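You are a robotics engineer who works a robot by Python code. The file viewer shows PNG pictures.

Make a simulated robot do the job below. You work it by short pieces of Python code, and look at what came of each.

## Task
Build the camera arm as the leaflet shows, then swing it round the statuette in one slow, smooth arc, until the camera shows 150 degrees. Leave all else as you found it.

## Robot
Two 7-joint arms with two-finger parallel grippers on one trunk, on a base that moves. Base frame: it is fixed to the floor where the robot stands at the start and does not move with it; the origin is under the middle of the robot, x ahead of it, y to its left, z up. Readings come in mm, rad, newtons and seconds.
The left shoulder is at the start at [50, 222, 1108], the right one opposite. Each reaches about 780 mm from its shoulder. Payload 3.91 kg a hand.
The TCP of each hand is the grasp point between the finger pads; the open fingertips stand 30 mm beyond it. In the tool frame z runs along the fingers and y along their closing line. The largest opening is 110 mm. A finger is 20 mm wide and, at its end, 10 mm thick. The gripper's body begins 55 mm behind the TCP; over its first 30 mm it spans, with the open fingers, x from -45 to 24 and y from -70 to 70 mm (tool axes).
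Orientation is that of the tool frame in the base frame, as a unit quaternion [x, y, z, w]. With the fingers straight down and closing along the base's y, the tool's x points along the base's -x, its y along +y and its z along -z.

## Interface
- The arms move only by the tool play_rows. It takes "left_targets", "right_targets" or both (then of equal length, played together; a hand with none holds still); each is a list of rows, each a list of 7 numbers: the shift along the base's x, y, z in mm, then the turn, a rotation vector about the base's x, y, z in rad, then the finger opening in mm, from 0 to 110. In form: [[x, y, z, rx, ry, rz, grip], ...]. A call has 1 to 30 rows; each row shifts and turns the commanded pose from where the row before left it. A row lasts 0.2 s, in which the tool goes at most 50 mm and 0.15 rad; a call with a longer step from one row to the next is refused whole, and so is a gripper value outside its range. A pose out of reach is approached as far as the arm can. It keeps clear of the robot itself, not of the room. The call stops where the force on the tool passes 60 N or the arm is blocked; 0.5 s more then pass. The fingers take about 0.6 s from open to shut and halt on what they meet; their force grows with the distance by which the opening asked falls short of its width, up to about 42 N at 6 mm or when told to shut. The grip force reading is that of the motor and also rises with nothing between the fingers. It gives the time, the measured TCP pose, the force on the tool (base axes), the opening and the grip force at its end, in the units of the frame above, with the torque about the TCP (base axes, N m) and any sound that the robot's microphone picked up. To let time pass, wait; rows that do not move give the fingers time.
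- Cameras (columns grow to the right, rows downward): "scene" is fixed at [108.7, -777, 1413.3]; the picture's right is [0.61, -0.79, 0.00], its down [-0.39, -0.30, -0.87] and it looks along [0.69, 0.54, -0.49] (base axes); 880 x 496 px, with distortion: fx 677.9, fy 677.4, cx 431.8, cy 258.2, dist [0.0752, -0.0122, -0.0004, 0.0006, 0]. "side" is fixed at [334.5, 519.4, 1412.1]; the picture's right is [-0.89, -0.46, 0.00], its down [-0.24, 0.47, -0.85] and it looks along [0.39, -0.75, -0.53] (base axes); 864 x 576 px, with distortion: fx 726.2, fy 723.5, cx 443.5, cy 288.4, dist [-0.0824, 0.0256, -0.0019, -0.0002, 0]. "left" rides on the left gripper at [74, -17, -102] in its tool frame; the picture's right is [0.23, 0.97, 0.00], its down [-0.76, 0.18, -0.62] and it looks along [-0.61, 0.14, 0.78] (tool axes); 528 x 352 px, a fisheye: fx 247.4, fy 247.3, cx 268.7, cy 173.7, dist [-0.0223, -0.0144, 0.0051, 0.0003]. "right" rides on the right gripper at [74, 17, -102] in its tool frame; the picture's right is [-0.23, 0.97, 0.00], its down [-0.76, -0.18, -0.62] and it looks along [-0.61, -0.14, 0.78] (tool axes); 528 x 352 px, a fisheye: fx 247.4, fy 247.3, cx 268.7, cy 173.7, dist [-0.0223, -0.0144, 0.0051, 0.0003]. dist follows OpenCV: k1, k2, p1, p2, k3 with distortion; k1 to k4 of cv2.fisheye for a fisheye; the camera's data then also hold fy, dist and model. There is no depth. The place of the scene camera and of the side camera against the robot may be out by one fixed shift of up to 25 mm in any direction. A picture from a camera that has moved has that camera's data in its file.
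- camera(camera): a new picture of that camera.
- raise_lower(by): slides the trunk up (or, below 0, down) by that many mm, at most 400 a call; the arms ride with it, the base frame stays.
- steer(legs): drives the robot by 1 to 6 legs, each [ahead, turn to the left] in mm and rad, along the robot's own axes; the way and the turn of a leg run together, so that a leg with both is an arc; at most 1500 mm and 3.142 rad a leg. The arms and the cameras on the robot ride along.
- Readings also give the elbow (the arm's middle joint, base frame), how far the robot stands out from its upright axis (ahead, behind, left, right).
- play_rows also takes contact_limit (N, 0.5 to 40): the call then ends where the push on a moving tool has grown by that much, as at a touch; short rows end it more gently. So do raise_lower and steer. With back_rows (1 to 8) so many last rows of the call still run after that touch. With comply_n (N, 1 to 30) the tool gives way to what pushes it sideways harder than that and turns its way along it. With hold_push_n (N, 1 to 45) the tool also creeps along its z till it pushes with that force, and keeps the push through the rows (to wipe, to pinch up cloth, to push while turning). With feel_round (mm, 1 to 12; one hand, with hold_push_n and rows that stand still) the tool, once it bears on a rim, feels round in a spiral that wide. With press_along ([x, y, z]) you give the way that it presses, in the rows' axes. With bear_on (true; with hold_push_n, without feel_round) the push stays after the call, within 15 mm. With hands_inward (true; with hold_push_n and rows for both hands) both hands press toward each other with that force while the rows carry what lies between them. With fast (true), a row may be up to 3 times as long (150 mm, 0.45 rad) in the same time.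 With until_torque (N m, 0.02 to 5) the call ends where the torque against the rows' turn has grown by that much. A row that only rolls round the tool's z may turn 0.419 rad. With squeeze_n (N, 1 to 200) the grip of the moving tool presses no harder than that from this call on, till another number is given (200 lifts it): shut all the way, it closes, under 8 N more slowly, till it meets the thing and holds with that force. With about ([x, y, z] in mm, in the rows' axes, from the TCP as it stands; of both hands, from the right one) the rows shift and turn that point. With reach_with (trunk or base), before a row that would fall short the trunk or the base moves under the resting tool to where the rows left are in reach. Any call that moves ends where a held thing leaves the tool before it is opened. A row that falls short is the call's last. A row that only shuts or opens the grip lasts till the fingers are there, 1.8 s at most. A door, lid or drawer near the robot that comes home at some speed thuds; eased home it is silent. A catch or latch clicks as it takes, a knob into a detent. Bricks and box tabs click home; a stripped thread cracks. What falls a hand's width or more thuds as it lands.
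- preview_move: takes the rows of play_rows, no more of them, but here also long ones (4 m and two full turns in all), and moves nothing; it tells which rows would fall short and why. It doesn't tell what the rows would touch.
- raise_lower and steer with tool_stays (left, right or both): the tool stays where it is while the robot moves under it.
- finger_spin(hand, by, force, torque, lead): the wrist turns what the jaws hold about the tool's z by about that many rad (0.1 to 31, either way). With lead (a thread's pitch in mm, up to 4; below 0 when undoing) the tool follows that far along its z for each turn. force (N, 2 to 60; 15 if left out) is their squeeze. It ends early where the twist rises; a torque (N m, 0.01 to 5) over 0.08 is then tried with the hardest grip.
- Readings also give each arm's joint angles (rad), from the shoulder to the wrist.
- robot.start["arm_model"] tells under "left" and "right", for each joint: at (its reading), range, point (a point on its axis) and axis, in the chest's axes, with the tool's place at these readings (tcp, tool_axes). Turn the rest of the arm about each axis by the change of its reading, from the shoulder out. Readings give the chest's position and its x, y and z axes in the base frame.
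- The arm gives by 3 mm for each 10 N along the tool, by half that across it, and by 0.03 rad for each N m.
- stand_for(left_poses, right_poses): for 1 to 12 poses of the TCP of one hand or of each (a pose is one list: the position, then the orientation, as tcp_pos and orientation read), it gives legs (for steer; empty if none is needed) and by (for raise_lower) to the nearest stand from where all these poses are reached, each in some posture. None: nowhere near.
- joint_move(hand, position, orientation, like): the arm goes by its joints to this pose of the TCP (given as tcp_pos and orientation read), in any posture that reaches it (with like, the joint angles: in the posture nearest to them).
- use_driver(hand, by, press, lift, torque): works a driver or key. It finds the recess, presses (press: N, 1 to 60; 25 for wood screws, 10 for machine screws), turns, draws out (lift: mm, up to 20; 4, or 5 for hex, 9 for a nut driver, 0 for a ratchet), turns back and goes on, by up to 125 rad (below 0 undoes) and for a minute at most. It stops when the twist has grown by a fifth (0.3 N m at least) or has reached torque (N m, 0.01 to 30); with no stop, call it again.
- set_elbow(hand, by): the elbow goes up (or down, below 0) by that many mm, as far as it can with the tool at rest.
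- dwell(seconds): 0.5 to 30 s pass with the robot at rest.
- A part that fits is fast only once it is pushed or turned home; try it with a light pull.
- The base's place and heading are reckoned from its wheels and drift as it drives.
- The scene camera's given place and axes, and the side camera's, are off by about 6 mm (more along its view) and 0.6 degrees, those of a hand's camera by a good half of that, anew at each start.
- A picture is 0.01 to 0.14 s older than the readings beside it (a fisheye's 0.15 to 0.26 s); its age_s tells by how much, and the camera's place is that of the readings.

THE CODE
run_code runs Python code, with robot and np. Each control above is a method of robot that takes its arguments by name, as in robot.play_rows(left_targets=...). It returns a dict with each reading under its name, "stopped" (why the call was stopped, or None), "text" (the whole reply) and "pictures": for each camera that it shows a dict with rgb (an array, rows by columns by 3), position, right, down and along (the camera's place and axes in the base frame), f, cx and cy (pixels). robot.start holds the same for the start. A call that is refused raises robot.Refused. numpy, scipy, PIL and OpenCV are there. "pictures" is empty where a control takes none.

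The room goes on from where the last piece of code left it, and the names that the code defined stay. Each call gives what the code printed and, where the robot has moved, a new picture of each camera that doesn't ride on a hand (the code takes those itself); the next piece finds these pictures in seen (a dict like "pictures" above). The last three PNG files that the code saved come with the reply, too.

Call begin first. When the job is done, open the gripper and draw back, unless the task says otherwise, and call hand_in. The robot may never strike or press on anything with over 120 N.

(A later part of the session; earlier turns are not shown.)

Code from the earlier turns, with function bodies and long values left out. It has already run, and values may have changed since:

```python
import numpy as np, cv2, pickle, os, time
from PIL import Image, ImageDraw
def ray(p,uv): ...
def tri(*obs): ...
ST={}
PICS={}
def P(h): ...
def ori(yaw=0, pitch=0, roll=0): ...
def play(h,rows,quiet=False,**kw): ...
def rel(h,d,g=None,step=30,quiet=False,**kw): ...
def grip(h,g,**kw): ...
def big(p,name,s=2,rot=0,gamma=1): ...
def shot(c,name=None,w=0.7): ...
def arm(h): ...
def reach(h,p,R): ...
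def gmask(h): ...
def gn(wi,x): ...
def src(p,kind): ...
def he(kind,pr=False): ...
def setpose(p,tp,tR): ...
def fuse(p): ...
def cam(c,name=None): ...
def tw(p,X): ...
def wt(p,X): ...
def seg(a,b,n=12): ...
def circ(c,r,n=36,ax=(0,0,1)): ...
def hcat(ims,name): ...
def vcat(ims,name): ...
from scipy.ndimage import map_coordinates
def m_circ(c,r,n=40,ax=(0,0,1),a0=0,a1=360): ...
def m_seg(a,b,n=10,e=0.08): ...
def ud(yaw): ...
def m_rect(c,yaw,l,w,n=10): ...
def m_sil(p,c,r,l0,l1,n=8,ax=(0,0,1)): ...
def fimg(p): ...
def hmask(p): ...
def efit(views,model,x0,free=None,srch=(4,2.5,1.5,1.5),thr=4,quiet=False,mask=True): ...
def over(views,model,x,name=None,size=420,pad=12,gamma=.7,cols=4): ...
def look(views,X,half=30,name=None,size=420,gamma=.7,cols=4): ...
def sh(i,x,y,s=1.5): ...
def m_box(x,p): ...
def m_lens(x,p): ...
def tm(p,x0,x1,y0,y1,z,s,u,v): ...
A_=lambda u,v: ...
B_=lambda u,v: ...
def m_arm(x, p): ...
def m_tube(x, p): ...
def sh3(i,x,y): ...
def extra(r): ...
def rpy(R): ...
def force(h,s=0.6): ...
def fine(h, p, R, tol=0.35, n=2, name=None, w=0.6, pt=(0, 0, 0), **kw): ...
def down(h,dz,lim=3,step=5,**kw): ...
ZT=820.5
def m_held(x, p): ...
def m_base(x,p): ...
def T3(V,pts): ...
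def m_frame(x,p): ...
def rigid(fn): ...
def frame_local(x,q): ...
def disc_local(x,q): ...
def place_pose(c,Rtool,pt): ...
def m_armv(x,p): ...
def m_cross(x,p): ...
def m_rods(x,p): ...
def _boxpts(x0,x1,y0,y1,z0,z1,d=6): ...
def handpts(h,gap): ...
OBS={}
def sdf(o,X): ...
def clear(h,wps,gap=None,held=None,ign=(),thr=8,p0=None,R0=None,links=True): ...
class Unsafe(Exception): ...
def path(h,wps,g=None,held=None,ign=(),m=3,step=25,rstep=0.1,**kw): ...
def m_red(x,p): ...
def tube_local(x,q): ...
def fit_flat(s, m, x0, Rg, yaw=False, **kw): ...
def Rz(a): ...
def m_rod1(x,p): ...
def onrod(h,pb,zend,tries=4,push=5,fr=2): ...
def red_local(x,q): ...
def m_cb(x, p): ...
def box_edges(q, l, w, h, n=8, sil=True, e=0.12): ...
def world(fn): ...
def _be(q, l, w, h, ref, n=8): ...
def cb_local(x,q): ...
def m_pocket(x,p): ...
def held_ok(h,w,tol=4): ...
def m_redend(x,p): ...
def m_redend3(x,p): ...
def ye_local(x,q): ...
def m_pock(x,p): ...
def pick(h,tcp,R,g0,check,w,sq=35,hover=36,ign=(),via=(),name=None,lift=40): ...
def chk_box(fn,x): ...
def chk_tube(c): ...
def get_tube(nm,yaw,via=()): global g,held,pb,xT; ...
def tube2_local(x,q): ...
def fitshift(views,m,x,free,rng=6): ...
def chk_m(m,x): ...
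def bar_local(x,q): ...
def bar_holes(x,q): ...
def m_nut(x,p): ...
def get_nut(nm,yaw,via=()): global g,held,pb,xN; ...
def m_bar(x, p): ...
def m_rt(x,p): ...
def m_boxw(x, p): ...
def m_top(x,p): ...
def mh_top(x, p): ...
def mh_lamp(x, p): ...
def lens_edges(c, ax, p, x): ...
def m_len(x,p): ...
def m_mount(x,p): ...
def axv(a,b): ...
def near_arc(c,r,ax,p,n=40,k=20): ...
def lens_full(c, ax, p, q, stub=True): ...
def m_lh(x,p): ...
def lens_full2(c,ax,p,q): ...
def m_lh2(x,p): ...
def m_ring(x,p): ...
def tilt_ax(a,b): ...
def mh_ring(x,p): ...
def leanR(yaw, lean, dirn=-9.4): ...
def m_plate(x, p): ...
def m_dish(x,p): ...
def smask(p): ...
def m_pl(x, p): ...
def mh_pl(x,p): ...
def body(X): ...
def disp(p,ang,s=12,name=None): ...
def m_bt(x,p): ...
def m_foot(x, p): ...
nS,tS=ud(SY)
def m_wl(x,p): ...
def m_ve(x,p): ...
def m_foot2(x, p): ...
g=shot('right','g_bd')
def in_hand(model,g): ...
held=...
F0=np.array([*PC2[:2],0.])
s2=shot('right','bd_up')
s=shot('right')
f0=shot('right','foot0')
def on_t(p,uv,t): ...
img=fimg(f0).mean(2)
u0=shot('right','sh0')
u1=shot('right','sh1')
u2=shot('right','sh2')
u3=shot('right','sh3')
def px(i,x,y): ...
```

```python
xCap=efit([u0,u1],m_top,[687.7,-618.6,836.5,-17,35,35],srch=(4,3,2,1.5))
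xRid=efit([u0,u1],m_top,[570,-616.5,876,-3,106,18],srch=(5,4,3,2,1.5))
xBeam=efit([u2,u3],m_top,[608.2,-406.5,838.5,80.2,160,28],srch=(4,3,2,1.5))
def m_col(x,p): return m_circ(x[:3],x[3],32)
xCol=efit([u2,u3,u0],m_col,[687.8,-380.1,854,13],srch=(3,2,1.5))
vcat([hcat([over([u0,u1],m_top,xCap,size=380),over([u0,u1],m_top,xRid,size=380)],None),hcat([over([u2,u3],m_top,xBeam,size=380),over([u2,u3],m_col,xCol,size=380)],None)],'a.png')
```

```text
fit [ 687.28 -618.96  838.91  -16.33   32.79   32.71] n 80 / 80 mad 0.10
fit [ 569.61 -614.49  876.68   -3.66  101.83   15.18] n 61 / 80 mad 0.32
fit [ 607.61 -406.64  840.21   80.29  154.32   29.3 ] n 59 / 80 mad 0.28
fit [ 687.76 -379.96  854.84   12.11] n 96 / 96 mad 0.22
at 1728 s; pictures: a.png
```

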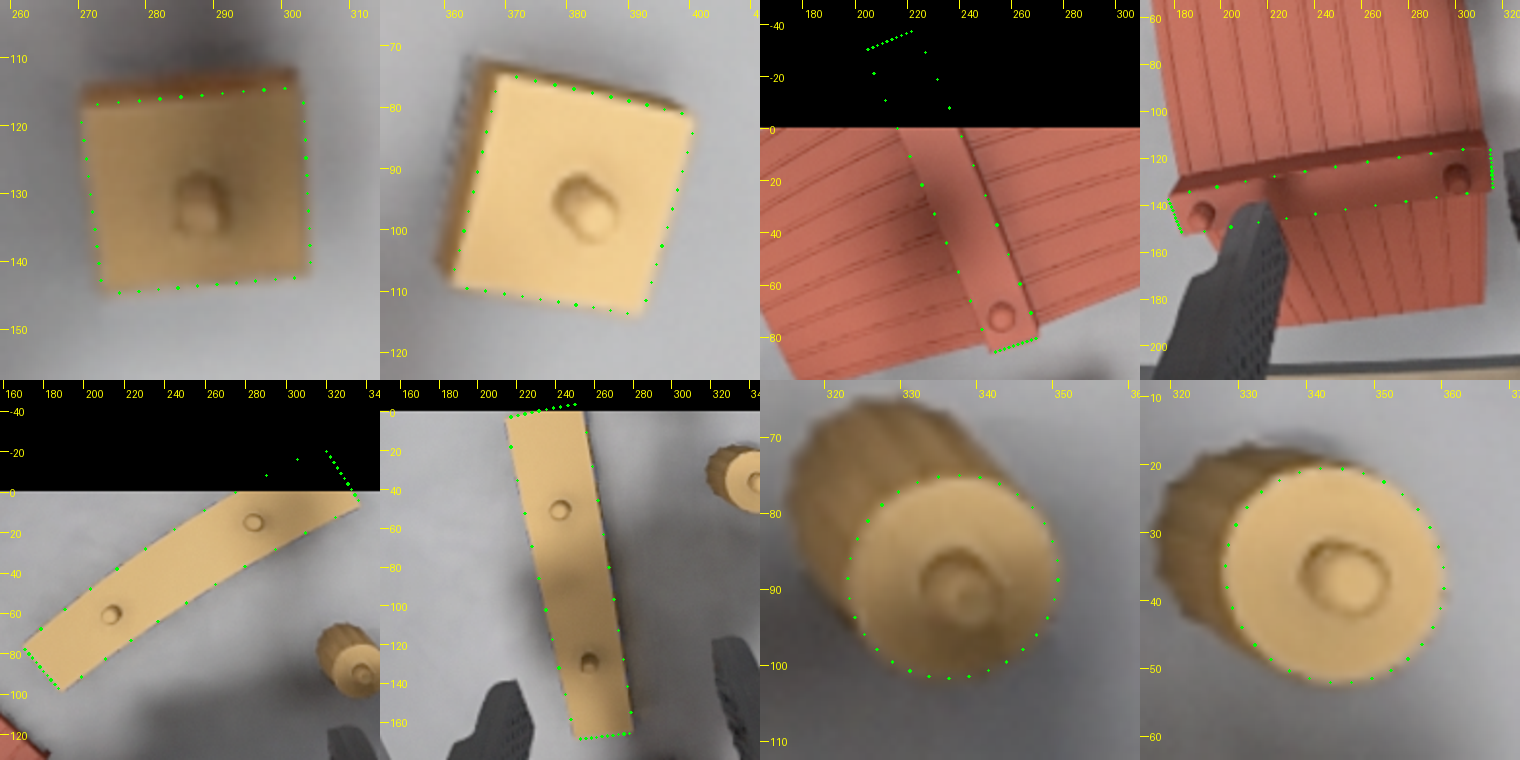

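```python
HOME={'column':xCol.copy(),'beam':xBeam.copy(),'cap':xCap.copy(),'roof':xRid.copy()}
OBS['column']=('cyl',xCol[0],xCol[1],13.5,861); OBS['beam']=('box',xBeam[0],xBeam[1],xBeam[3],158,33,845); OBS['cap']=('box',xCap[0],xCap[1],xCap[3],34,34,845)
OBS['roof']=('box',569.8,-614.5,-3.7,104,190,862); OBS['ridge']=('box',569.6,-614.5,-3.7,104,16,882)
OBS['arm']=('box',800,-385,90.6,280,46,846)
def set_down(h,tcp,R,gopen,held,via=(),lift=45,ign=()):
    path(h,list(via)+[(tcp+[0,0,30],R),(tcp+[0,0,10],R)],held=held,step=20,ign=ign)
    s=fine(h,tcp+[0,0,7],R,n=1)
    r=down(h,s['T'][2]-tcp[2]+3,lim=2,step=1,quiet=True); s=shot(h); print('set down at',s['T'],'wanted',tcp,bool(r['stopped']))
    if abs(s['T'][2]-tcp[2])>2.2: big(s,'a.png'); raise Unsafe('did not land where expected')
    w=ST[h+'_finger_gap']; play(h,[[0,0,0,0,0,0,g_] for g_ in(w,w+4,gopen)],squeeze_n=200,quiet=True)
    s=shot(h); rel(h,[0,0,lift],step=8,contact_limit=3,quiet=True); return s,shot(h)
PARK={}
R=ori(-30,0); tcp=np.array([xCol[0],xCol[1],860.]); OBS.pop('column')
g=pick('right',tcp,R,40,chk_m(m_col,xCol),25,sq=18,hover=36,name='g_col',lift=55,via=[(np.array([650,-400,950.]),ori(-60,0))])
held=np.array([[0,0,26,14],[0,0,10,14]])
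dest=np.array([640,-238,g['T'][2]])
s,s2=set_down('right',dest,R,40,held)
PARK['column']=xCol.copy(); PARK['column'][:2]+=(s['T']-g['T'])[:2]
PARK['column']=efit([s,s2],m_col,PARK['column'],free=[0,1],srch=(3,2,1.5)); OBS['column']=('cyl',*PARK['column'][:2],13.5,861); big(s2,'a.png')
```

```text
close: {('body', 'bar'): (-7.2, [688.0, -380.0, 900.0]), ('body', 'lampN'): (-9.3, [688.0, -380.0, 900.0]), ('body', 'nutN'): (-6.3, [688.0, -380.0, 936.0]), ('finger', 'lampN'): (7.3, [688.0, -380.0, 936.0]), ('body', 'rodN'): (3.7, [688.0, -380.0, 900.0]), ('body', 'tubeN'): (-2.4, [688.0, -380.0, 918.0])}
Traceback (most recent call last):
  File "code199", line 14, in <module>
    g=pick('right',tcp,R,40,chk_m(m_col,xCol),25,sq=18,hover=36,name='g_col',lift=55,via=[(np.array([650,-400,950.]),ori(-60,0))])
  File "code91", line 3, in pick
    path(h,list(via)+[(tcp+[0,0,hover+40],R),(tcp+[0,0,hover+4],R)],g=g0,ign=ign)
    ~~~~^^^^^^^^^^^^^^^^^^^^^^^^^^^^^^^^^^^^^^^^^^^^^^^^^^^^^^^^^^^^^^^^^^^^^^^^^
Unsafe: too close
at 1728 s; pictures: none, as the robot has not moved
```

```python
import io,contextlib
def clr(h,wps,**kw):
    with contextlib.redirect_stdout(io.StringIO()): return clear(h,wps,**kw)
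pt=np.array([0,0,15.]); C=np.array([xCol[0],xCol[1],842.])
for yaw in(0,10,20):
    for pit in(10,20):
        R=ori(yaw,pit); T=place_pose(C,R,pt); print(yaw,pit,clr('right',[(T+[0,0,60],R),(T,R)],gap=40,thr=30,ign=('table',),p0=T+[0,0,70],R0=R),reach('right',T,R)[0])
```

```text
0 10 12.9 True
0 20 27.1 True
10 10 17.6 True
10 20 30 True
20 10 21.3 True
20 20 27.6 True
at 1728 s; pictures: scene, side
```

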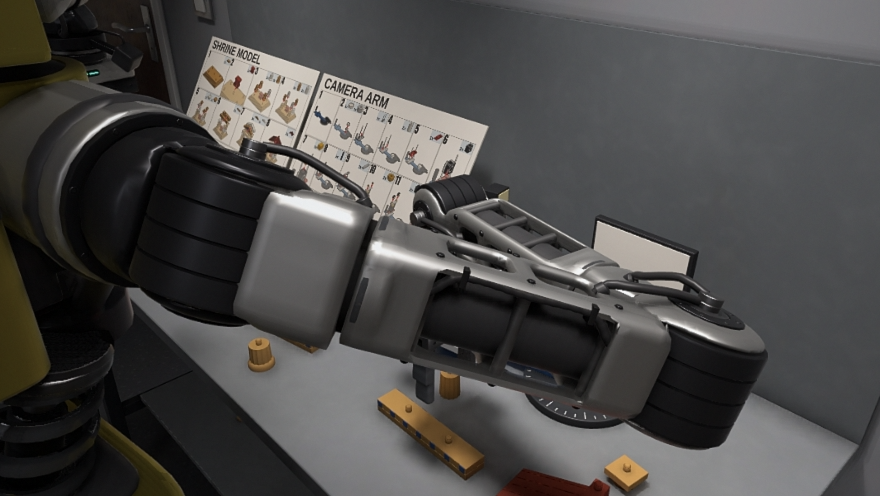

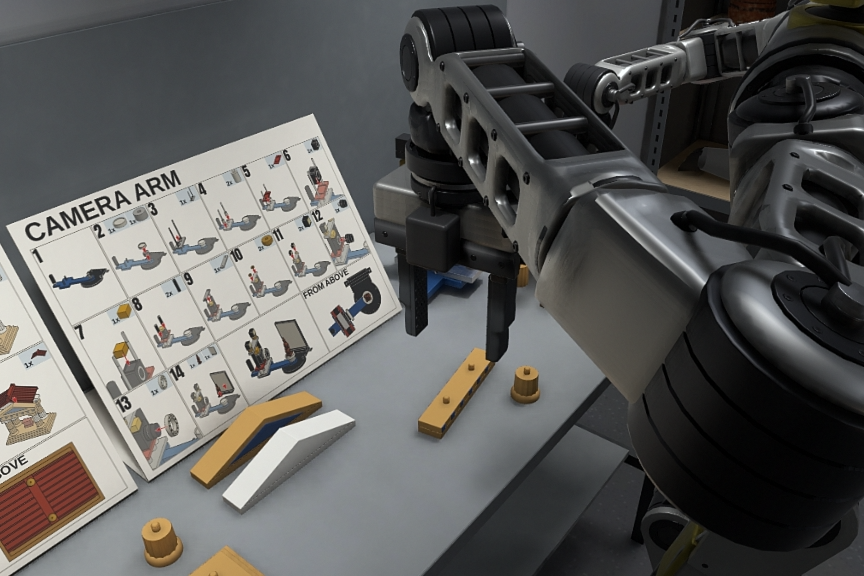

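```python
R=ori(8,20); tcp=place_pose(C,R,pt)
g=pick('right',tcp,R,40,chk_m(m_col,xCol),25,sq=18,hover=30,name='g_col',lift=50,via=[(np.array([620,-410,950.]),ori(-45,5)),(np.array([640,-390,945.]),ori(0,15))])
held=np.array([[0,0,22,14],[-4,0,8,14]])
dest=g['T']+[640-xCol[0],-238-xCol[1],0]
s,s2=set_down('right',dest,R,40,held,via=[(np.array([645,-350,905.]),R)])
PARK['column']=xCol.copy(); PARK['column'][:2]+=(s['T']-g['T'])[:2]
PARK['column']=efit([s,s2],m_col,PARK['column'],free=[0,1],srch=(3,2,1.5)); OBS['column']=('cyl',*PARK['column'][:2],13.5,861); big(s2,'a.png')
```

```text
right at [ 680.6 -380.4  889.6] [ -0.27 -20.08   8.09] elbow [541.7, -660.6, 1119.7] chest z 1215.3
fine err [-0.87  0.46 -0.63] [-0.1  -0.08  0.01]
fit [ 687.91 -380.16  854.84   12.11] n 31 / 32 mad 0.24
  close: {('finger', 'table'): (4.0, [683.0, -381.0, 856.0])}
fit [ 688.03 -380.02  854.84   12.11] n 31 / 32 mad 0.19
pre-grasp [ 684.36 -380.77  855.29] offset [ 0.27 -0.06]
right p [ 683.7 -381.2  854.9] rpy [  0.1  -19.99   8.02] F [0.1, 0.0, -0.2] T [0.02, -0.02, -0.01] gap 27.4 gf 15.8 t 1738.6 
Traceback (most recent call last):
  File "code201", line 2, in <module>
    g=pick('right',tcp,R,40,chk_m(m_col,xCol),25,sq=18,hover=30,name='g_col',lift=50,via=[(np.array([620,-410,950.]),ori(-45,5)),(np.array([640,-390,945.]),ori(0,15))])
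  File "code91", line 11, in pick
    grip(h,0,squeeze_n=sq); held_ok(h,w)
                            ~~~~~~~^^^^^
  File "code84", line 4, in held_ok
    if not (w-tol<gap<w+2): raise Unsafe(f'gap {gap}, expected about {w}')
                            ^^^^^^^^^^^^^^^^^^^^^^^^^^^^^^^^^^^^^^^^^^^^^^
Unsafe: gap 27.4, expected about 25
at 1739 s; pictures: scene, side
```

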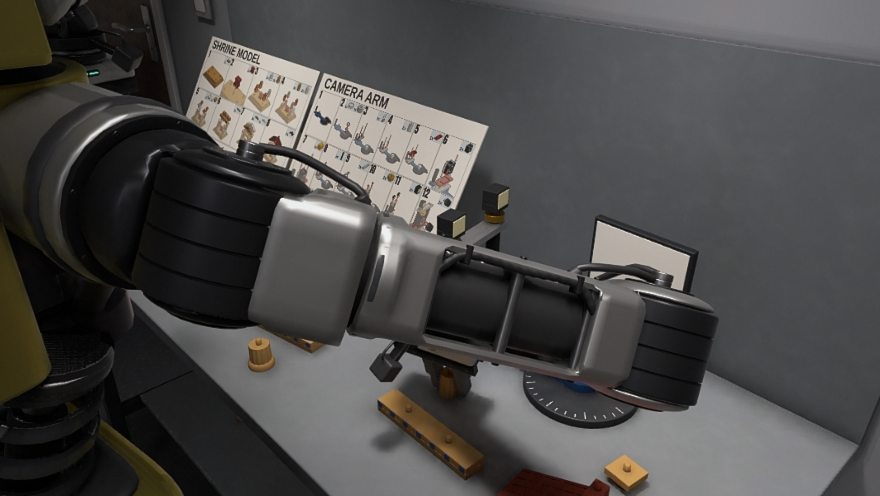

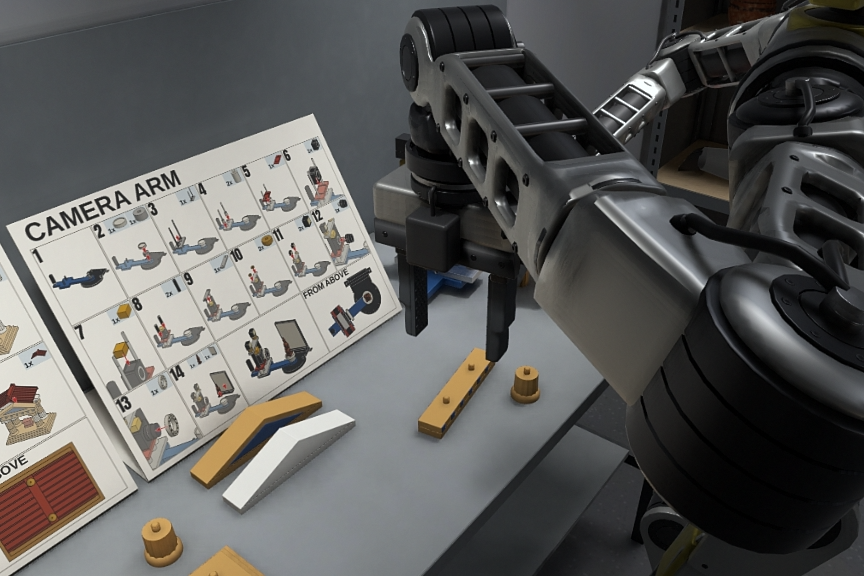

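```python
g=shot('right','g_col'); rel('right',[0,0,50],step=8,quiet=True); held_ok('right',28)
held=np.array([[0,0,22,14],[-4,0,8,14]])
dest=g['T']+[640-xCol[0],-238-xCol[1],0]
s,s2=set_down('right',dest,g['R'],42,held,via=[(np.array([645,-350,905.]),R)])
PARK['column']=xCol.copy(); PARK['column'][:2]+=(s['T']-g['T'])[:2]
PARK['column']=efit([s,s2],m_col,PARK['column'],free=[0,1],srch=(3,2,1.5)); OBS['column']=('cyl',*PARK['column'][:2],14.5,861); big(s2,'a.png')
```

```text
right at [ 636.8 -239.   866.3] [  0.11 -20.1    7.9 ] elbow [596.2, -534.1, 1077.6] chest z 1210.7
fine err [0.2  0.36 0.8 ] [-0.07 -0.    0.06]
   >> stopped in row 10 (right hand): the force on the tool changed by as much as was asked; the commanded pose now lies on the row's line, as far along as the tool got
set down at [ 636.73 -239.14  854.96] wanted [ 636.6  -238.79  855.33] True
fit [ 639.42 -238.52  854.84   12.11] n 55 / 64 mad 0.31
at 1753 s; pictures: scene, side, a.png
```

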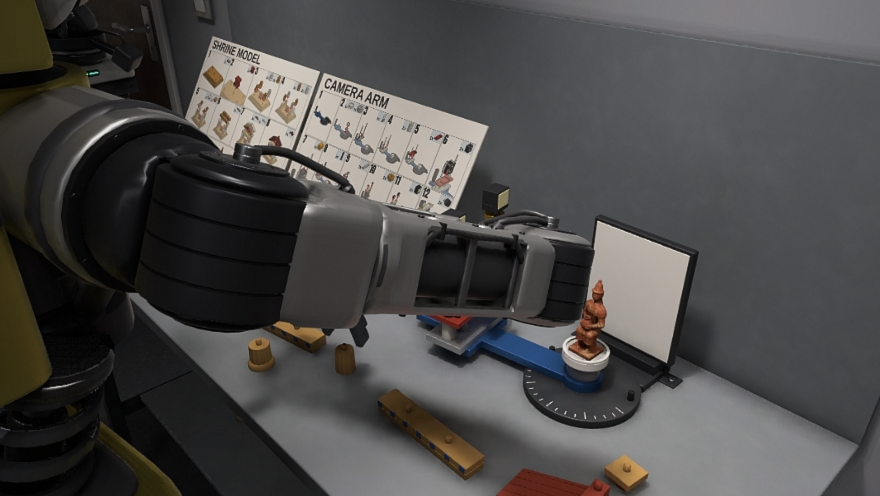

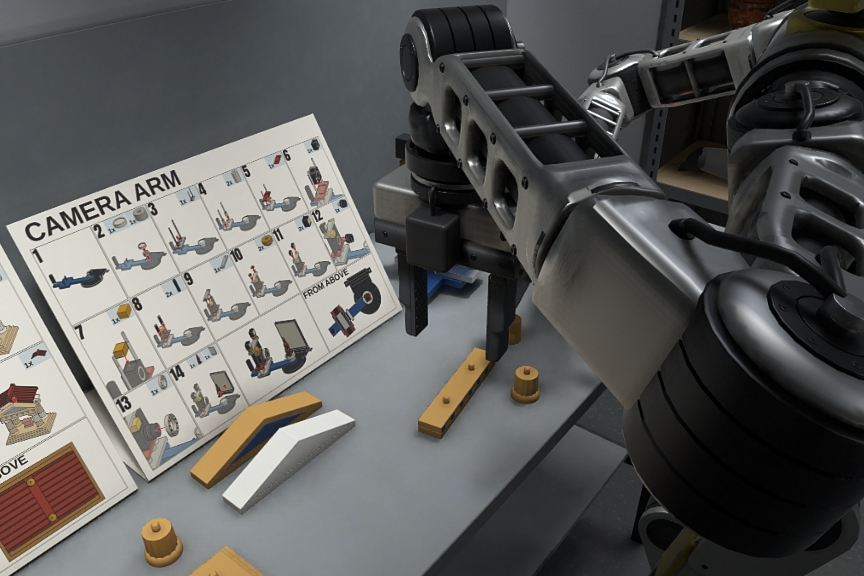

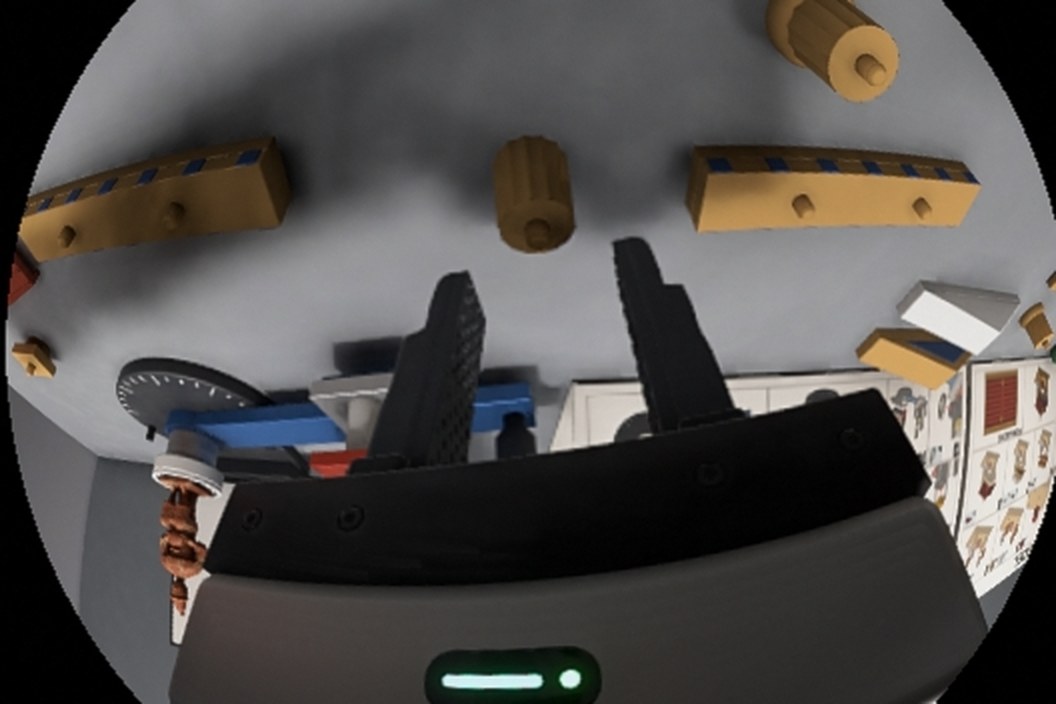

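```python
def pick2(h,tcp,R,g0,check,w,sq,via=(),lift=45,hover=30,ign=()):
    path(h,list(via)+[(tcp+[0,0,hover+25],R),(tcp+[0,0,hover+4],R)],g=g0,ign=ign)
    s=fine(h,tcp+[0,0,hover],R,n=1); d=check(s)
    if np.abs(d).max()>3: big(s,'a.png'); raise Unsafe(f'thing not in place at hover {d}')
    if clear(h,[(tcp,R)],ign=ign)<1: raise Unsafe('tight')
    r=down(h,s['T'][2]-tcp[2],lim=3,step=3,quiet=True); s=shot(h,'pre'); d=check(s)
    if r['stopped'] or np.abs(d).max()>3: big(s,'a.png'); raise Unsafe('thing not in place')
    grip(h,0,squeeze_n=sq); held_ok(h,w+2,tol=6); g=shot(h); g['pre']=s
    rel(h,[0,0,lift],step=8,quiet=True); held_ok(h,w+2,tol=6); return g
OBS.pop('beam'); R=ori(xBeam[3]-180,0); tcp=np.array([xBeam[0],xBeam[1],854.5])
g=pick2('right',tcp,R,46,chk_m(m_top,xBeam),30,25,via=[(np.array([615,-300,945.]),ori(-20,5)),(np.array([600,-370,945.]),ori(-70,0))],lift=50)
heldB=np.array([[x_,0,22,17] for x_ in np.arange(-64,65,16)])
dest=g['T']+[548-xBeam[0],-262-xBeam[1],0]
s,s2=set_down('right',dest,g['R'],46,heldB)
PARK['beam']=xBeam.copy(); PARK['beam'][:2]+=(s['T']-g['T'])[:2]
PARK['beam']=efit([s,s2],m_top,PARK['beam'],free=[0,1,3],srch=(3,2,1.5)); OBS['beam']=('box',*PARK['beam'][:2],PARK['beam'][3],158,33,845); big(s2,'a.png')
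```

```text
right at [ 606.5 -409.1  889.1] [ -0.19   0.31 -99.41] elbow [500.2, -679.7, 1083.6] chest z 1213.1
fine err [-0.12 -0.44  0.38] [0.16 0.14 0.17]
fit [ 608.03 -406.08  840.21   80.29  154.32   29.3 ] n 39 / 40 mad 0.25
  close: {('finger', 'table'): (4.0, [608.0, -407.0, 854.0])}
fit [ 607.51 -406.34  840.21   80.29  154.32   29.3 ] n 28 / 40 mad 0.14
right p [ 606.4 -404.1  853.5] rpy [  0.18  -0.15 -99.82] F [0.9, -0.8, 0.1] T [0.02, 0.01, 0.01] gap 29.8 gf 24.3 t 1763.9 
  close: {('held', 'table'): (4.3, [547.0, -261.0, 864.0])}
right at [ 549.3 -259.9  863.9] [  0.18  -0.15 -99.82] elbow [560.8, -548.4, 1033.3] chest z 1209.9
fine err [-0.31  0.63 -0.23] [-0.05  0.03  0.04]
   >> stopped in row 11 (right hand): the force on the tool changed by as much as was asked; the commanded pose now lies on the row's line, as far along as the tool got
set down at [ 547.3  -261.93  853.53] wanted [ 546.83 -260.71  853.95] True
fit [ 547.52 -262.5   840.21   80.01  154.32   29.3 ] n 68 / 80 mad 0.54
at 1778 s; pictures: scene, side, a.png
```

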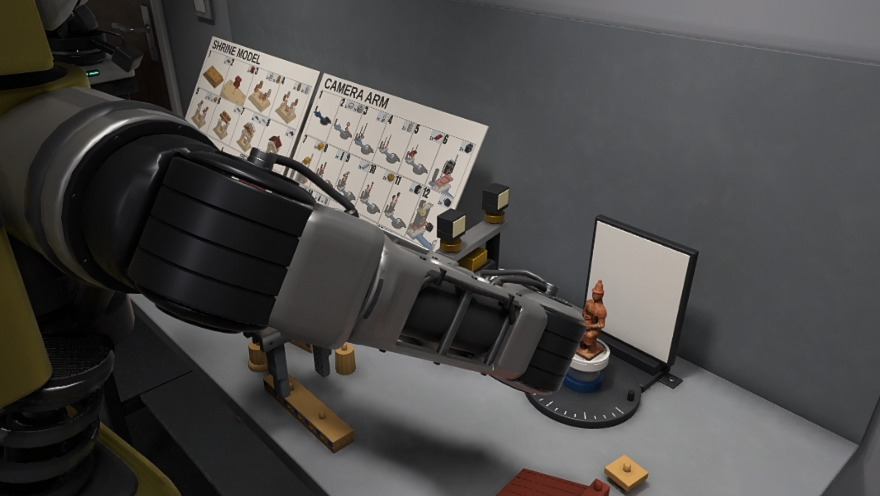

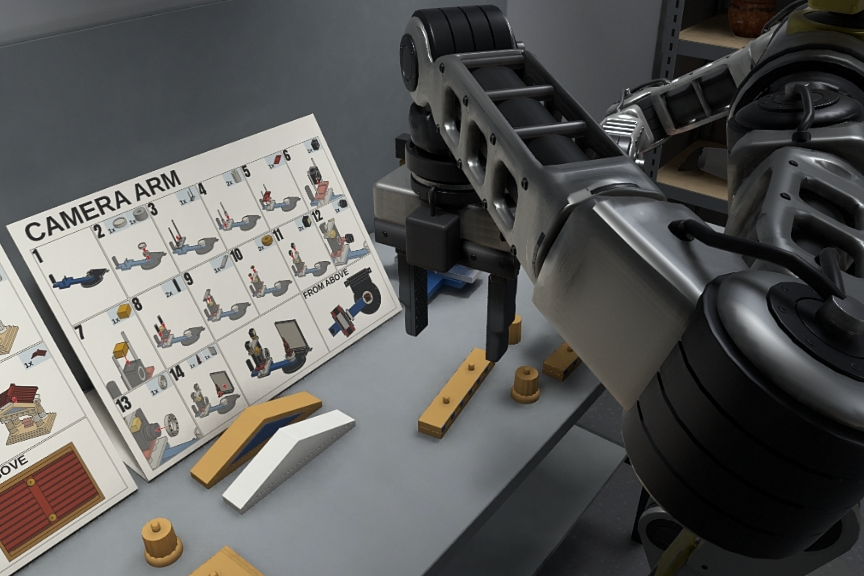

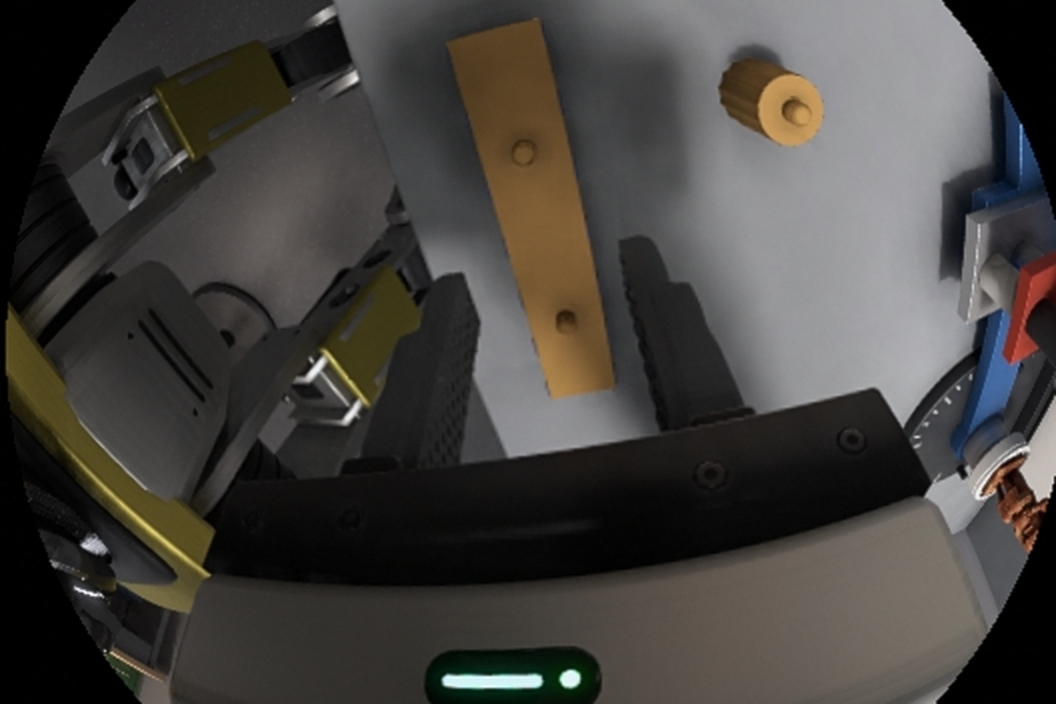

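```python
OBS.pop('cap'); R=ori(xCap[3],0); tcp=np.array([xCap[0],xCap[1],855.])
g=pick2('right',tcp,R,48,chk_m(m_top,xCap),33,20,via=[(np.array([590,-380,960.]),ori(-70,0)),(np.array([660,-560,960.]),ori(-25,0))],lift=60)
heldC=np.array([[0,0,18,18]])
dest=g['T']+[592-xCap[0],-68-xCap[1],0]
s,s2=set_down('right',dest,g['R'],48,heldC,via=[(np.array([660,-560,960.]),R),(np.array([610,-400,965.]),R),(np.array([596,-150,960.]),R),(dest+[0,0,80],R)])
PARK['cap']=xCap.copy(); PARK['cap'][:2]+=(s['T']-g['T'])[:2]
PARK['cap']=efit([s,s2],m_top,PARK['cap'],free=[0,1,3],srch=(3,2,1.5)); OBS['cap']=('box',*PARK['cap'][:2],PARK['cap'][3],34,34,845); big(s2,'a.png')
```

```text
right at [ 688.8 -620.9  891.2] [  0.03  -0.23 -16.1 ] elbow [433.2, -739.0, 1156.1] chest z 1210.0
fine err [-0.57 -0.91  0.32] [0.13 0.06 0.25]
fit [ 687.55 -618.    838.91  -16.33   32.79   32.71] n 40 / 40 mad 0.16
  close: {('finger', 'table'): (4.5, [687.0, -619.0, 855.0])}
fit [ 687.16 -618.37  838.91  -16.33   32.79   32.71] n 40 / 40 mad 0.15
right p [ 685.7 -618.   855.5] rpy [ -0.21  -0.15 -16.55] F [0.3, -0.8, 0.0] T [0.0, 0.01, -0.03] gap 32.1 gf 19.4 t 1789.0 
right at [592.1 -68.9 863.8] [  0.32   0.16 -16.55] elbow [589.5, -353.5, 1082.9] chest z 1210.5
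fine err [-0.64  0.27 -0.41] [ 0.05  0.15 -0.07]
   >> stopped in row 11 (right hand): the force on the tool changed by as much as was asked; the commanded pose now lies on the row's line, as far along as the tool got
set down at [591.82 -67.57 854.62] wanted [590.96 -67.02 855.54] True
fit [591.97 -67.46 838.91 -16.21  32.79  32.71] n 80 / 80 mad 0.23
at 1810 s; pictures: scene, side, a.png
```

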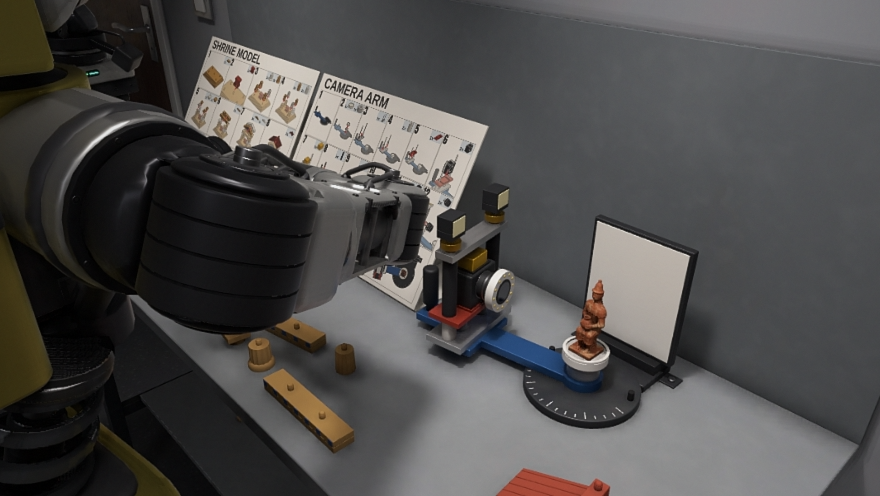

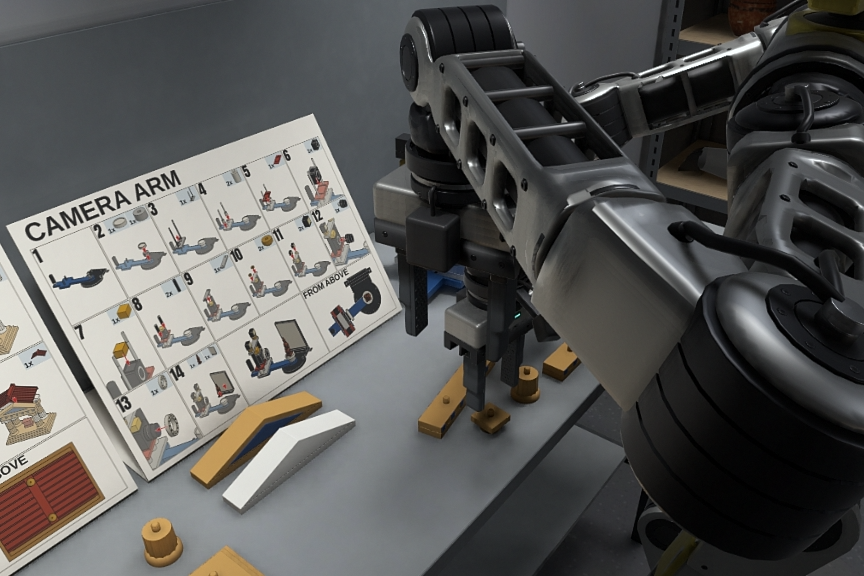

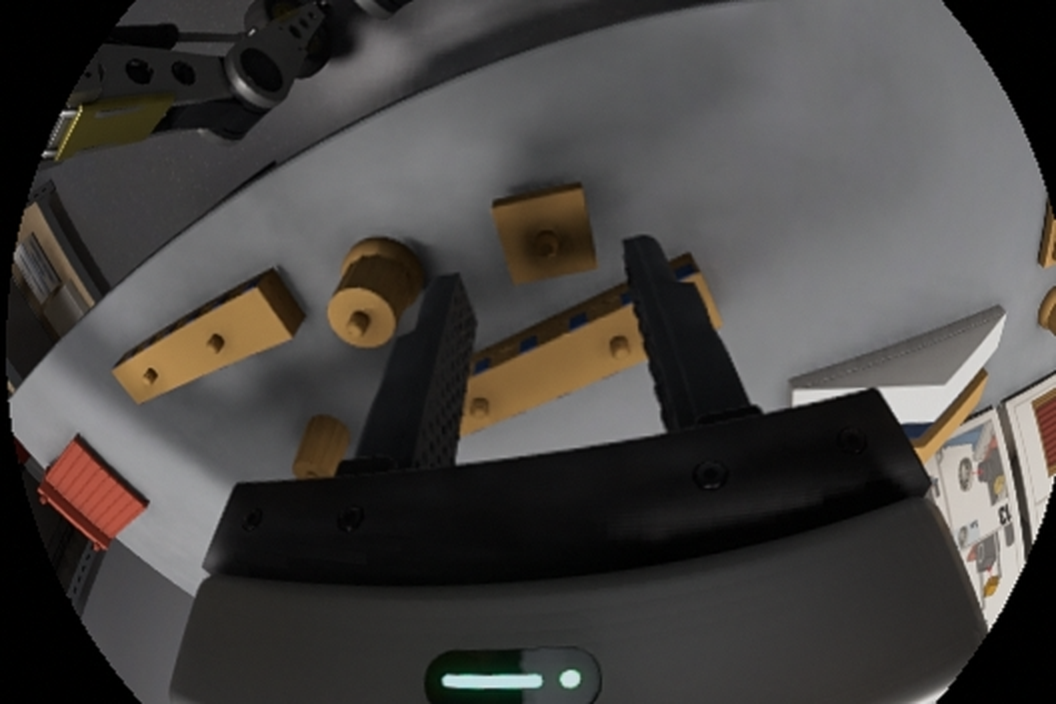

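```python
R=ori(xRid[3],0); tcp=np.array([xRid[0],xRid[1],896.])
path('right',[(np.array([596,-150,965.]),ori(-16,0)),(np.array([600,-400,975.]),ori(-10,0)),(np.array([575,-590,960.]),R),(tcp+[0,0,30],R)],g=26,m=7.9)
s=fine('right',tcp+[0,0,20],R,n=2); y=efit([s],m_top,xRid,free=[0,1,3],srch=(3,2,1.5))
def on_v(p,uv,c,yaw,off):
    uu,vv=ud(yaw); d=ray(p,uv); o=p['position']; k=(off-(o-c)@vv)/(d@vv); return o+k*d
print('ridge side',on_v(u1,[250,123.0],xRid[:3],xRid[3],7.6),on_v(u1,[250,115.5],xRid[:3],xRid[3],7.6))
r=down('right',24,lim=2,step=1); s=shot('right'); print(s['T'],'tips at',s['T'][2]-29.9); big(s,'a.png',gamma=.7)
```

```text
right at [ 569.3 -614.   925.7] [ 0.    0.   -3.55] elbow [341.7, -757.8, 1210.6] chest z 1211.3
fine err [-0.01 -0.25 -0.31] [ 0.15 -0.07 -0.1 ]
fit [ 569.64 -614.56  876.68   -3.73  101.83   15.18] n 38 / 40 mad 0.49
ridge side [ 575.54 -607.25  875.95] [ 574.68 -607.19  862.99]
right p [ 571.1 -614.5  892.2] rpy [-0.23  0.11 -3.55] F [-0.8, -0.9, -0.5] T [0.0, 0.0, -0.02] gap 26.1 gf 0.0 t 1822.1 
[ 570.83 -614.57  892.47] tips at 862.5710765662305
at 1823 s; pictures: scene, side, a.png
```

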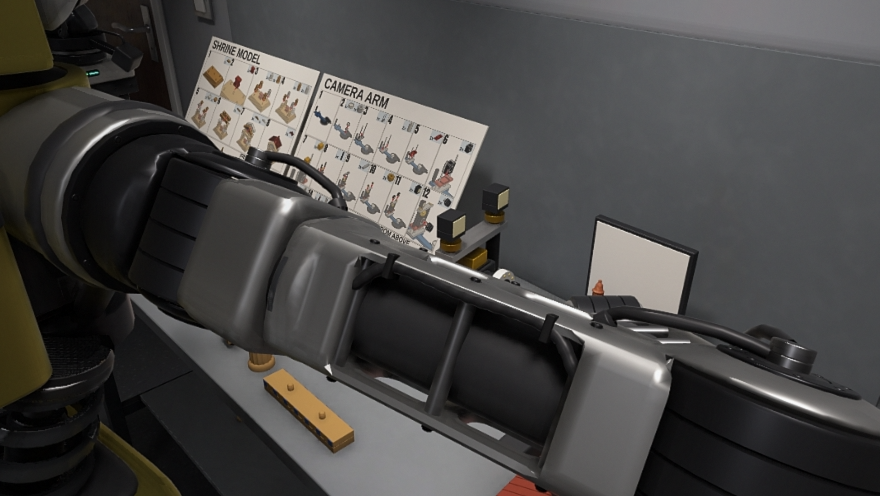

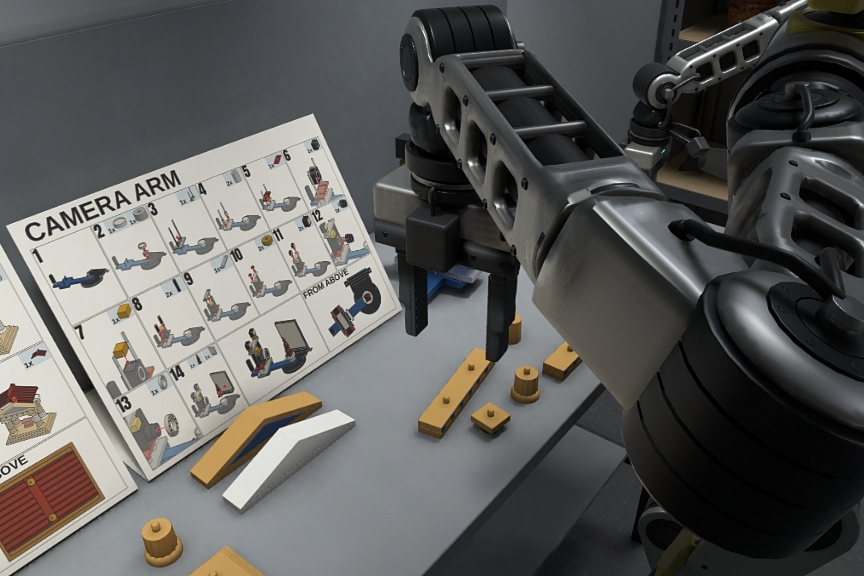

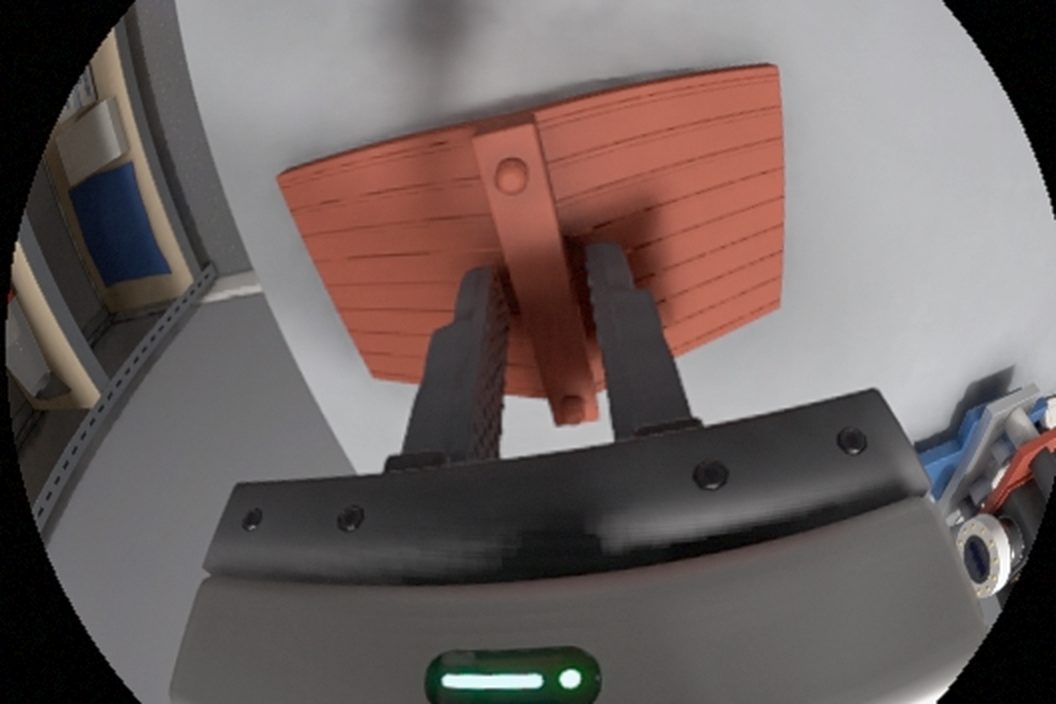

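```python
rel('right',[-0.8,0,2],quiet=True); grip('right',0,squeeze_n=38); held_ok('right',17,tol=6); g=shot('right','g_roof'); gR=g
rel('right',[0,0,8],step=2,quiet=True); s=shot('right'); print(force('right',1))
mh_rid=in_hand(m_top,g); y0=efit([g],m_top,xRid,free=[0,1,3],srch=(3,2,1.5)); y1=efit([s],mh_rid,y0,free=[0,1,3],srch=(3,2,1.5))
if np.abs(y1-y0).max()>1.5: big(s,'a.png'); raise Unsafe('slipped')
OBS.pop('roof'); OBS.pop('ridge'); zb=g['T'][2]-ZT
heldR=np.array([[x_,y_,zb-7,7] for x_ in np.arange(-46,47,11.5) for y_ in np.arange(-90,91,12)]+[[x_,0,zb-48,9] for x_ in np.arange(-46,47,11.5)])
dest=np.array([738,-108,g['T'][2]]); R=g['R']
W=[(P('right')+[0,0,70],R),(np.array([605,-400,975.]),R),(np.array([640,-160,975.]),R),(dest+[0,0,75],R),(dest+[0,0,25],R)]
print(clear('right',W,held=heldR,thr=20,ign=('table',)))
```

```text
right p [ 569.9 -615.6  894.7] rpy [-0.12  0.11 -3.55] F [0.0, 0.4, 0.4] T [-0.02, -0.1, 0.02] gap 15.7 gf 42.2 t 1823.9 
(array([ 0.5,  0.3, -1.2]), array([0.03, 0.01, 0.02]))
fit [ 569.89 -615.4   876.68   -3.71  101.83   15.18] n 25 / 40 mad 0.15
fit [ 569.9  -615.41  876.68   -3.73  101.83   15.18] n 25 / 40 mad 0.17
  close: {('held', 'gableW'): (10.2, [738.0, -108.0, 920.0]), ('held', 'gableO'): (7.0, [738.0, -108.0, 928.0]), ('held', 'beam2'): (10.7, [738.0, -108.0, 920.0])}
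7.0
at 1828 s; pictures: scene, side
```

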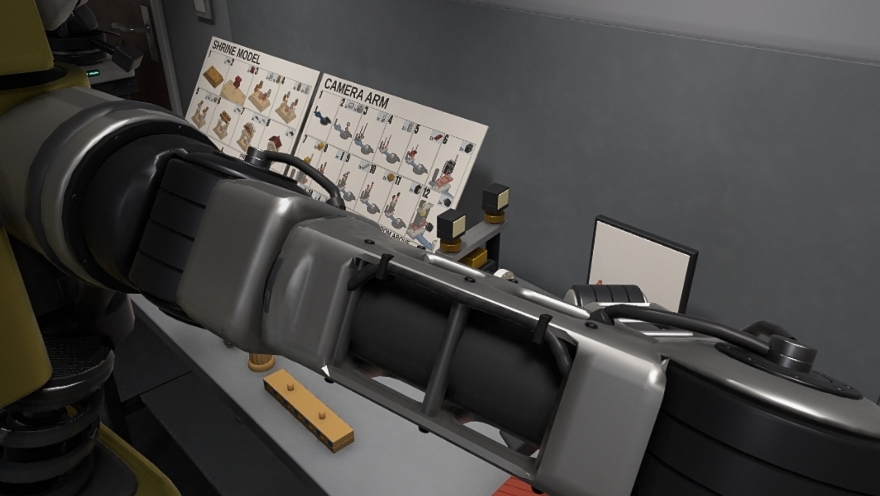

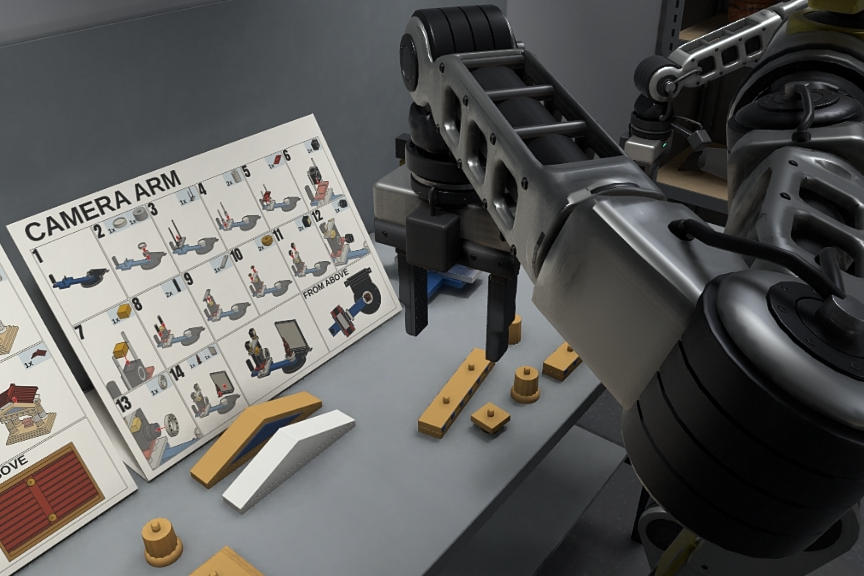

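```python
dest=np.array([745,-122,g['T'][2]])
W=[(P('right')+[0,0,70],R),(np.array([605,-400,975.]),R),(np.array([640,-160,975.]),R),(dest+[0,0,75],R)]
print(clear('right',W+[(dest+[0,0,5],R)],held=heldR,thr=20,ign=('table',)))
s,s2=set_down('right',dest,R,30,heldR,via=W,ign=('table',),lift=50)
PARK['roof']=xRid.copy(); PARK['roof'][:2]+=(s['T']-g['T'])[:2]
PARK['roof']=efit([s,s2],m_top,PARK['roof'],free=[0,1,3],srch=(3,2,1.5)); x_=PARK['roof']
OBS['roof']=('box',x_[0],x_[1],x_[3],104,190,862); OBS['ridge']=('box',x_[0],x_[1],x_[3],104,16,882); big(s2,'a.png')
pickle.dump((HOME,PARK),open('home.pkl','wb')); print(HOME,PARK)
```

```text
close: {('held', 'gableO'): (19.6, [745.0, -122.0, 900.0]), ('held', 'beam2'): (16.8, [745.0, -122.0, 908.0]), ('held', 'leaflet'): (19.9, [745.0, -122.0, 900.0])}
16.8
right at [ 742.5 -121.4  903.8] [-0.12  0.11 -3.67] elbow [615.6, -375.8, 1125.7] chest z 1210.1
fine err [-0.83  0.93 -0.41] [0.02 0.05 0.03]
   >> stopped in row 10 (right hand): the force on the tool changed by as much as was asked; the commanded pose now lies on the row's line, as far along as the tool got
set down at [ 746.05 -122.04  894.98] wanted [ 745.   -122.    894.71] True
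fit [ 745.92 -121.83  876.68   -3.46  101.83   15.18] n 79 / 80 mad 0.27
{'column': array([ 687.76, -379.96,  854.84,   12.11]), 'beam': array([ 607.61, -406.64,  840.21,   80.29,  154.32,   29.3 ]), 'cap': array([ 687.28, -618.96,  838.91,  -16.33,   32.79,   32.71]), 'roof': array([ 569.61, -614.49,  876.68,   -3.66,  101.83,   15.18])} {'column': array([ 639.42, -238.52,  854.84,   12.11]), 'beam': array([ 547.52, -262.5 ,  840.21,   80.01,  154.32,   29.3 ]), 'cap': array([591.97, -67.46, 838.91, -16.21,  32.79,  32.71]), 'roof': array([ 745.92, -121.83,  876.68,   -3.46,  101.83,   15.18])}
at 1846 s; pictures: scene, side, a.png
```

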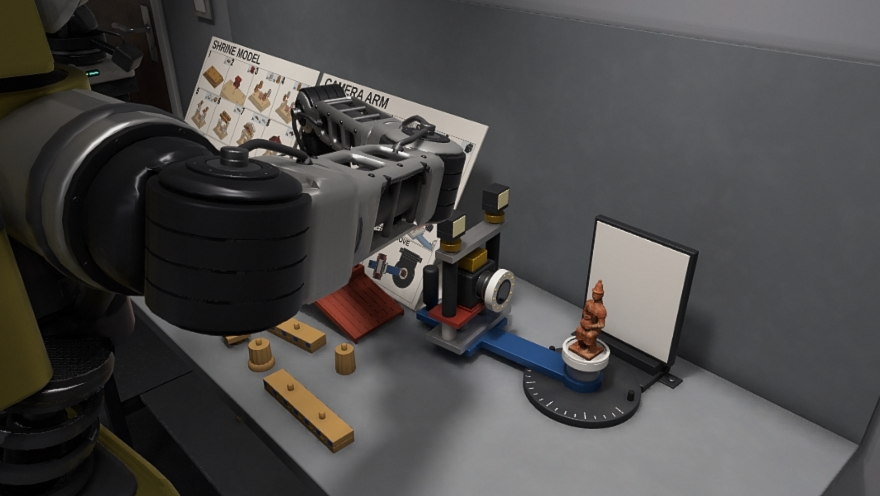

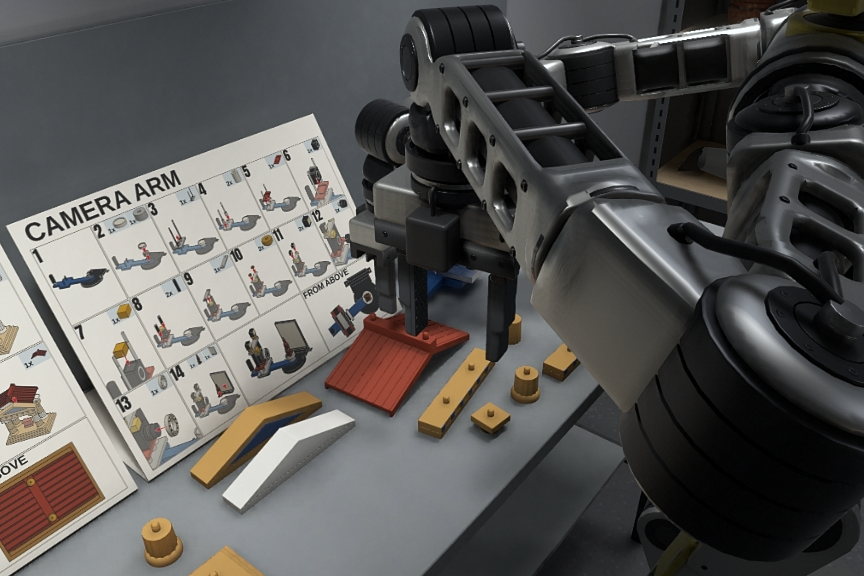

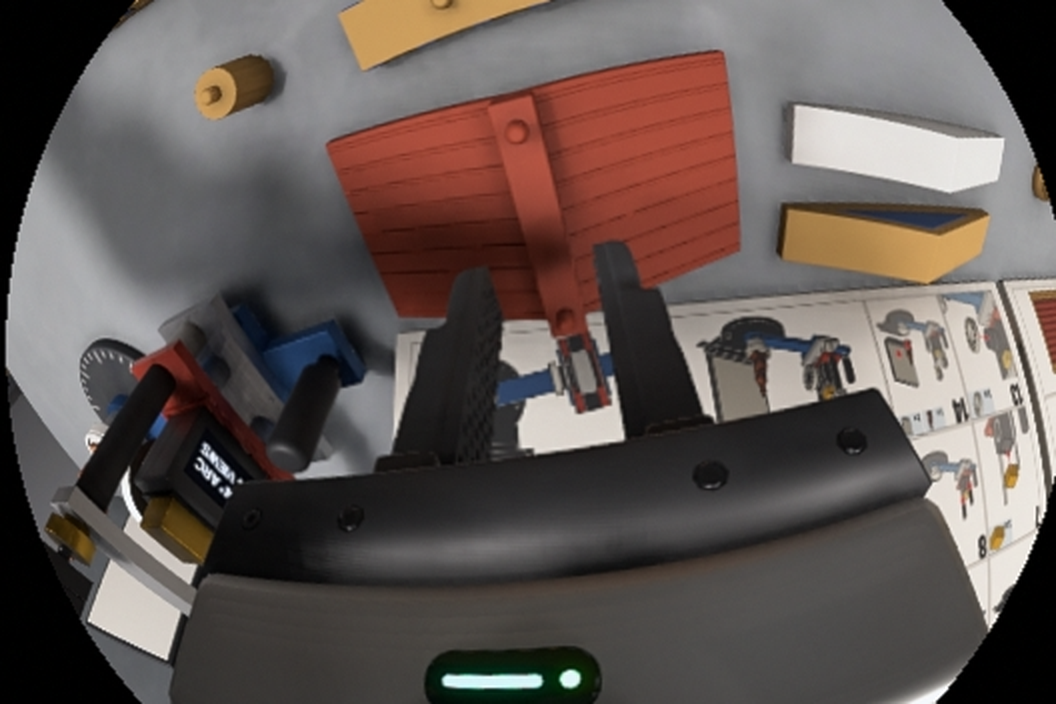

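```python
path('right',[(np.array([745,-170,975.]),ori(-40,10)),(np.array([775,-240,962.]),ori(-72,25))],g=80,m=7.9)
d1=shot('right','disp0'); big(d1,'a.png'); disp(d1,90.6,12).save('b.png'); arm('right')
```

```text
right at [ 776.8 -241.1  961.3] [  0.37 -24.88 -71.99] elbow [635.3, -427.0, 1165.8] chest z 1209.9
right q [1.424, -0.054, -1.625, 1.171, -1.963, 1.81, -0.686] elbow [635.3, -427.0, 1165.8] chest [292.0, -238.3, 1209.9] base [293.2, -237.4, -0.016]
at 1850 s; pictures: scene, side, a.png, b.png
```

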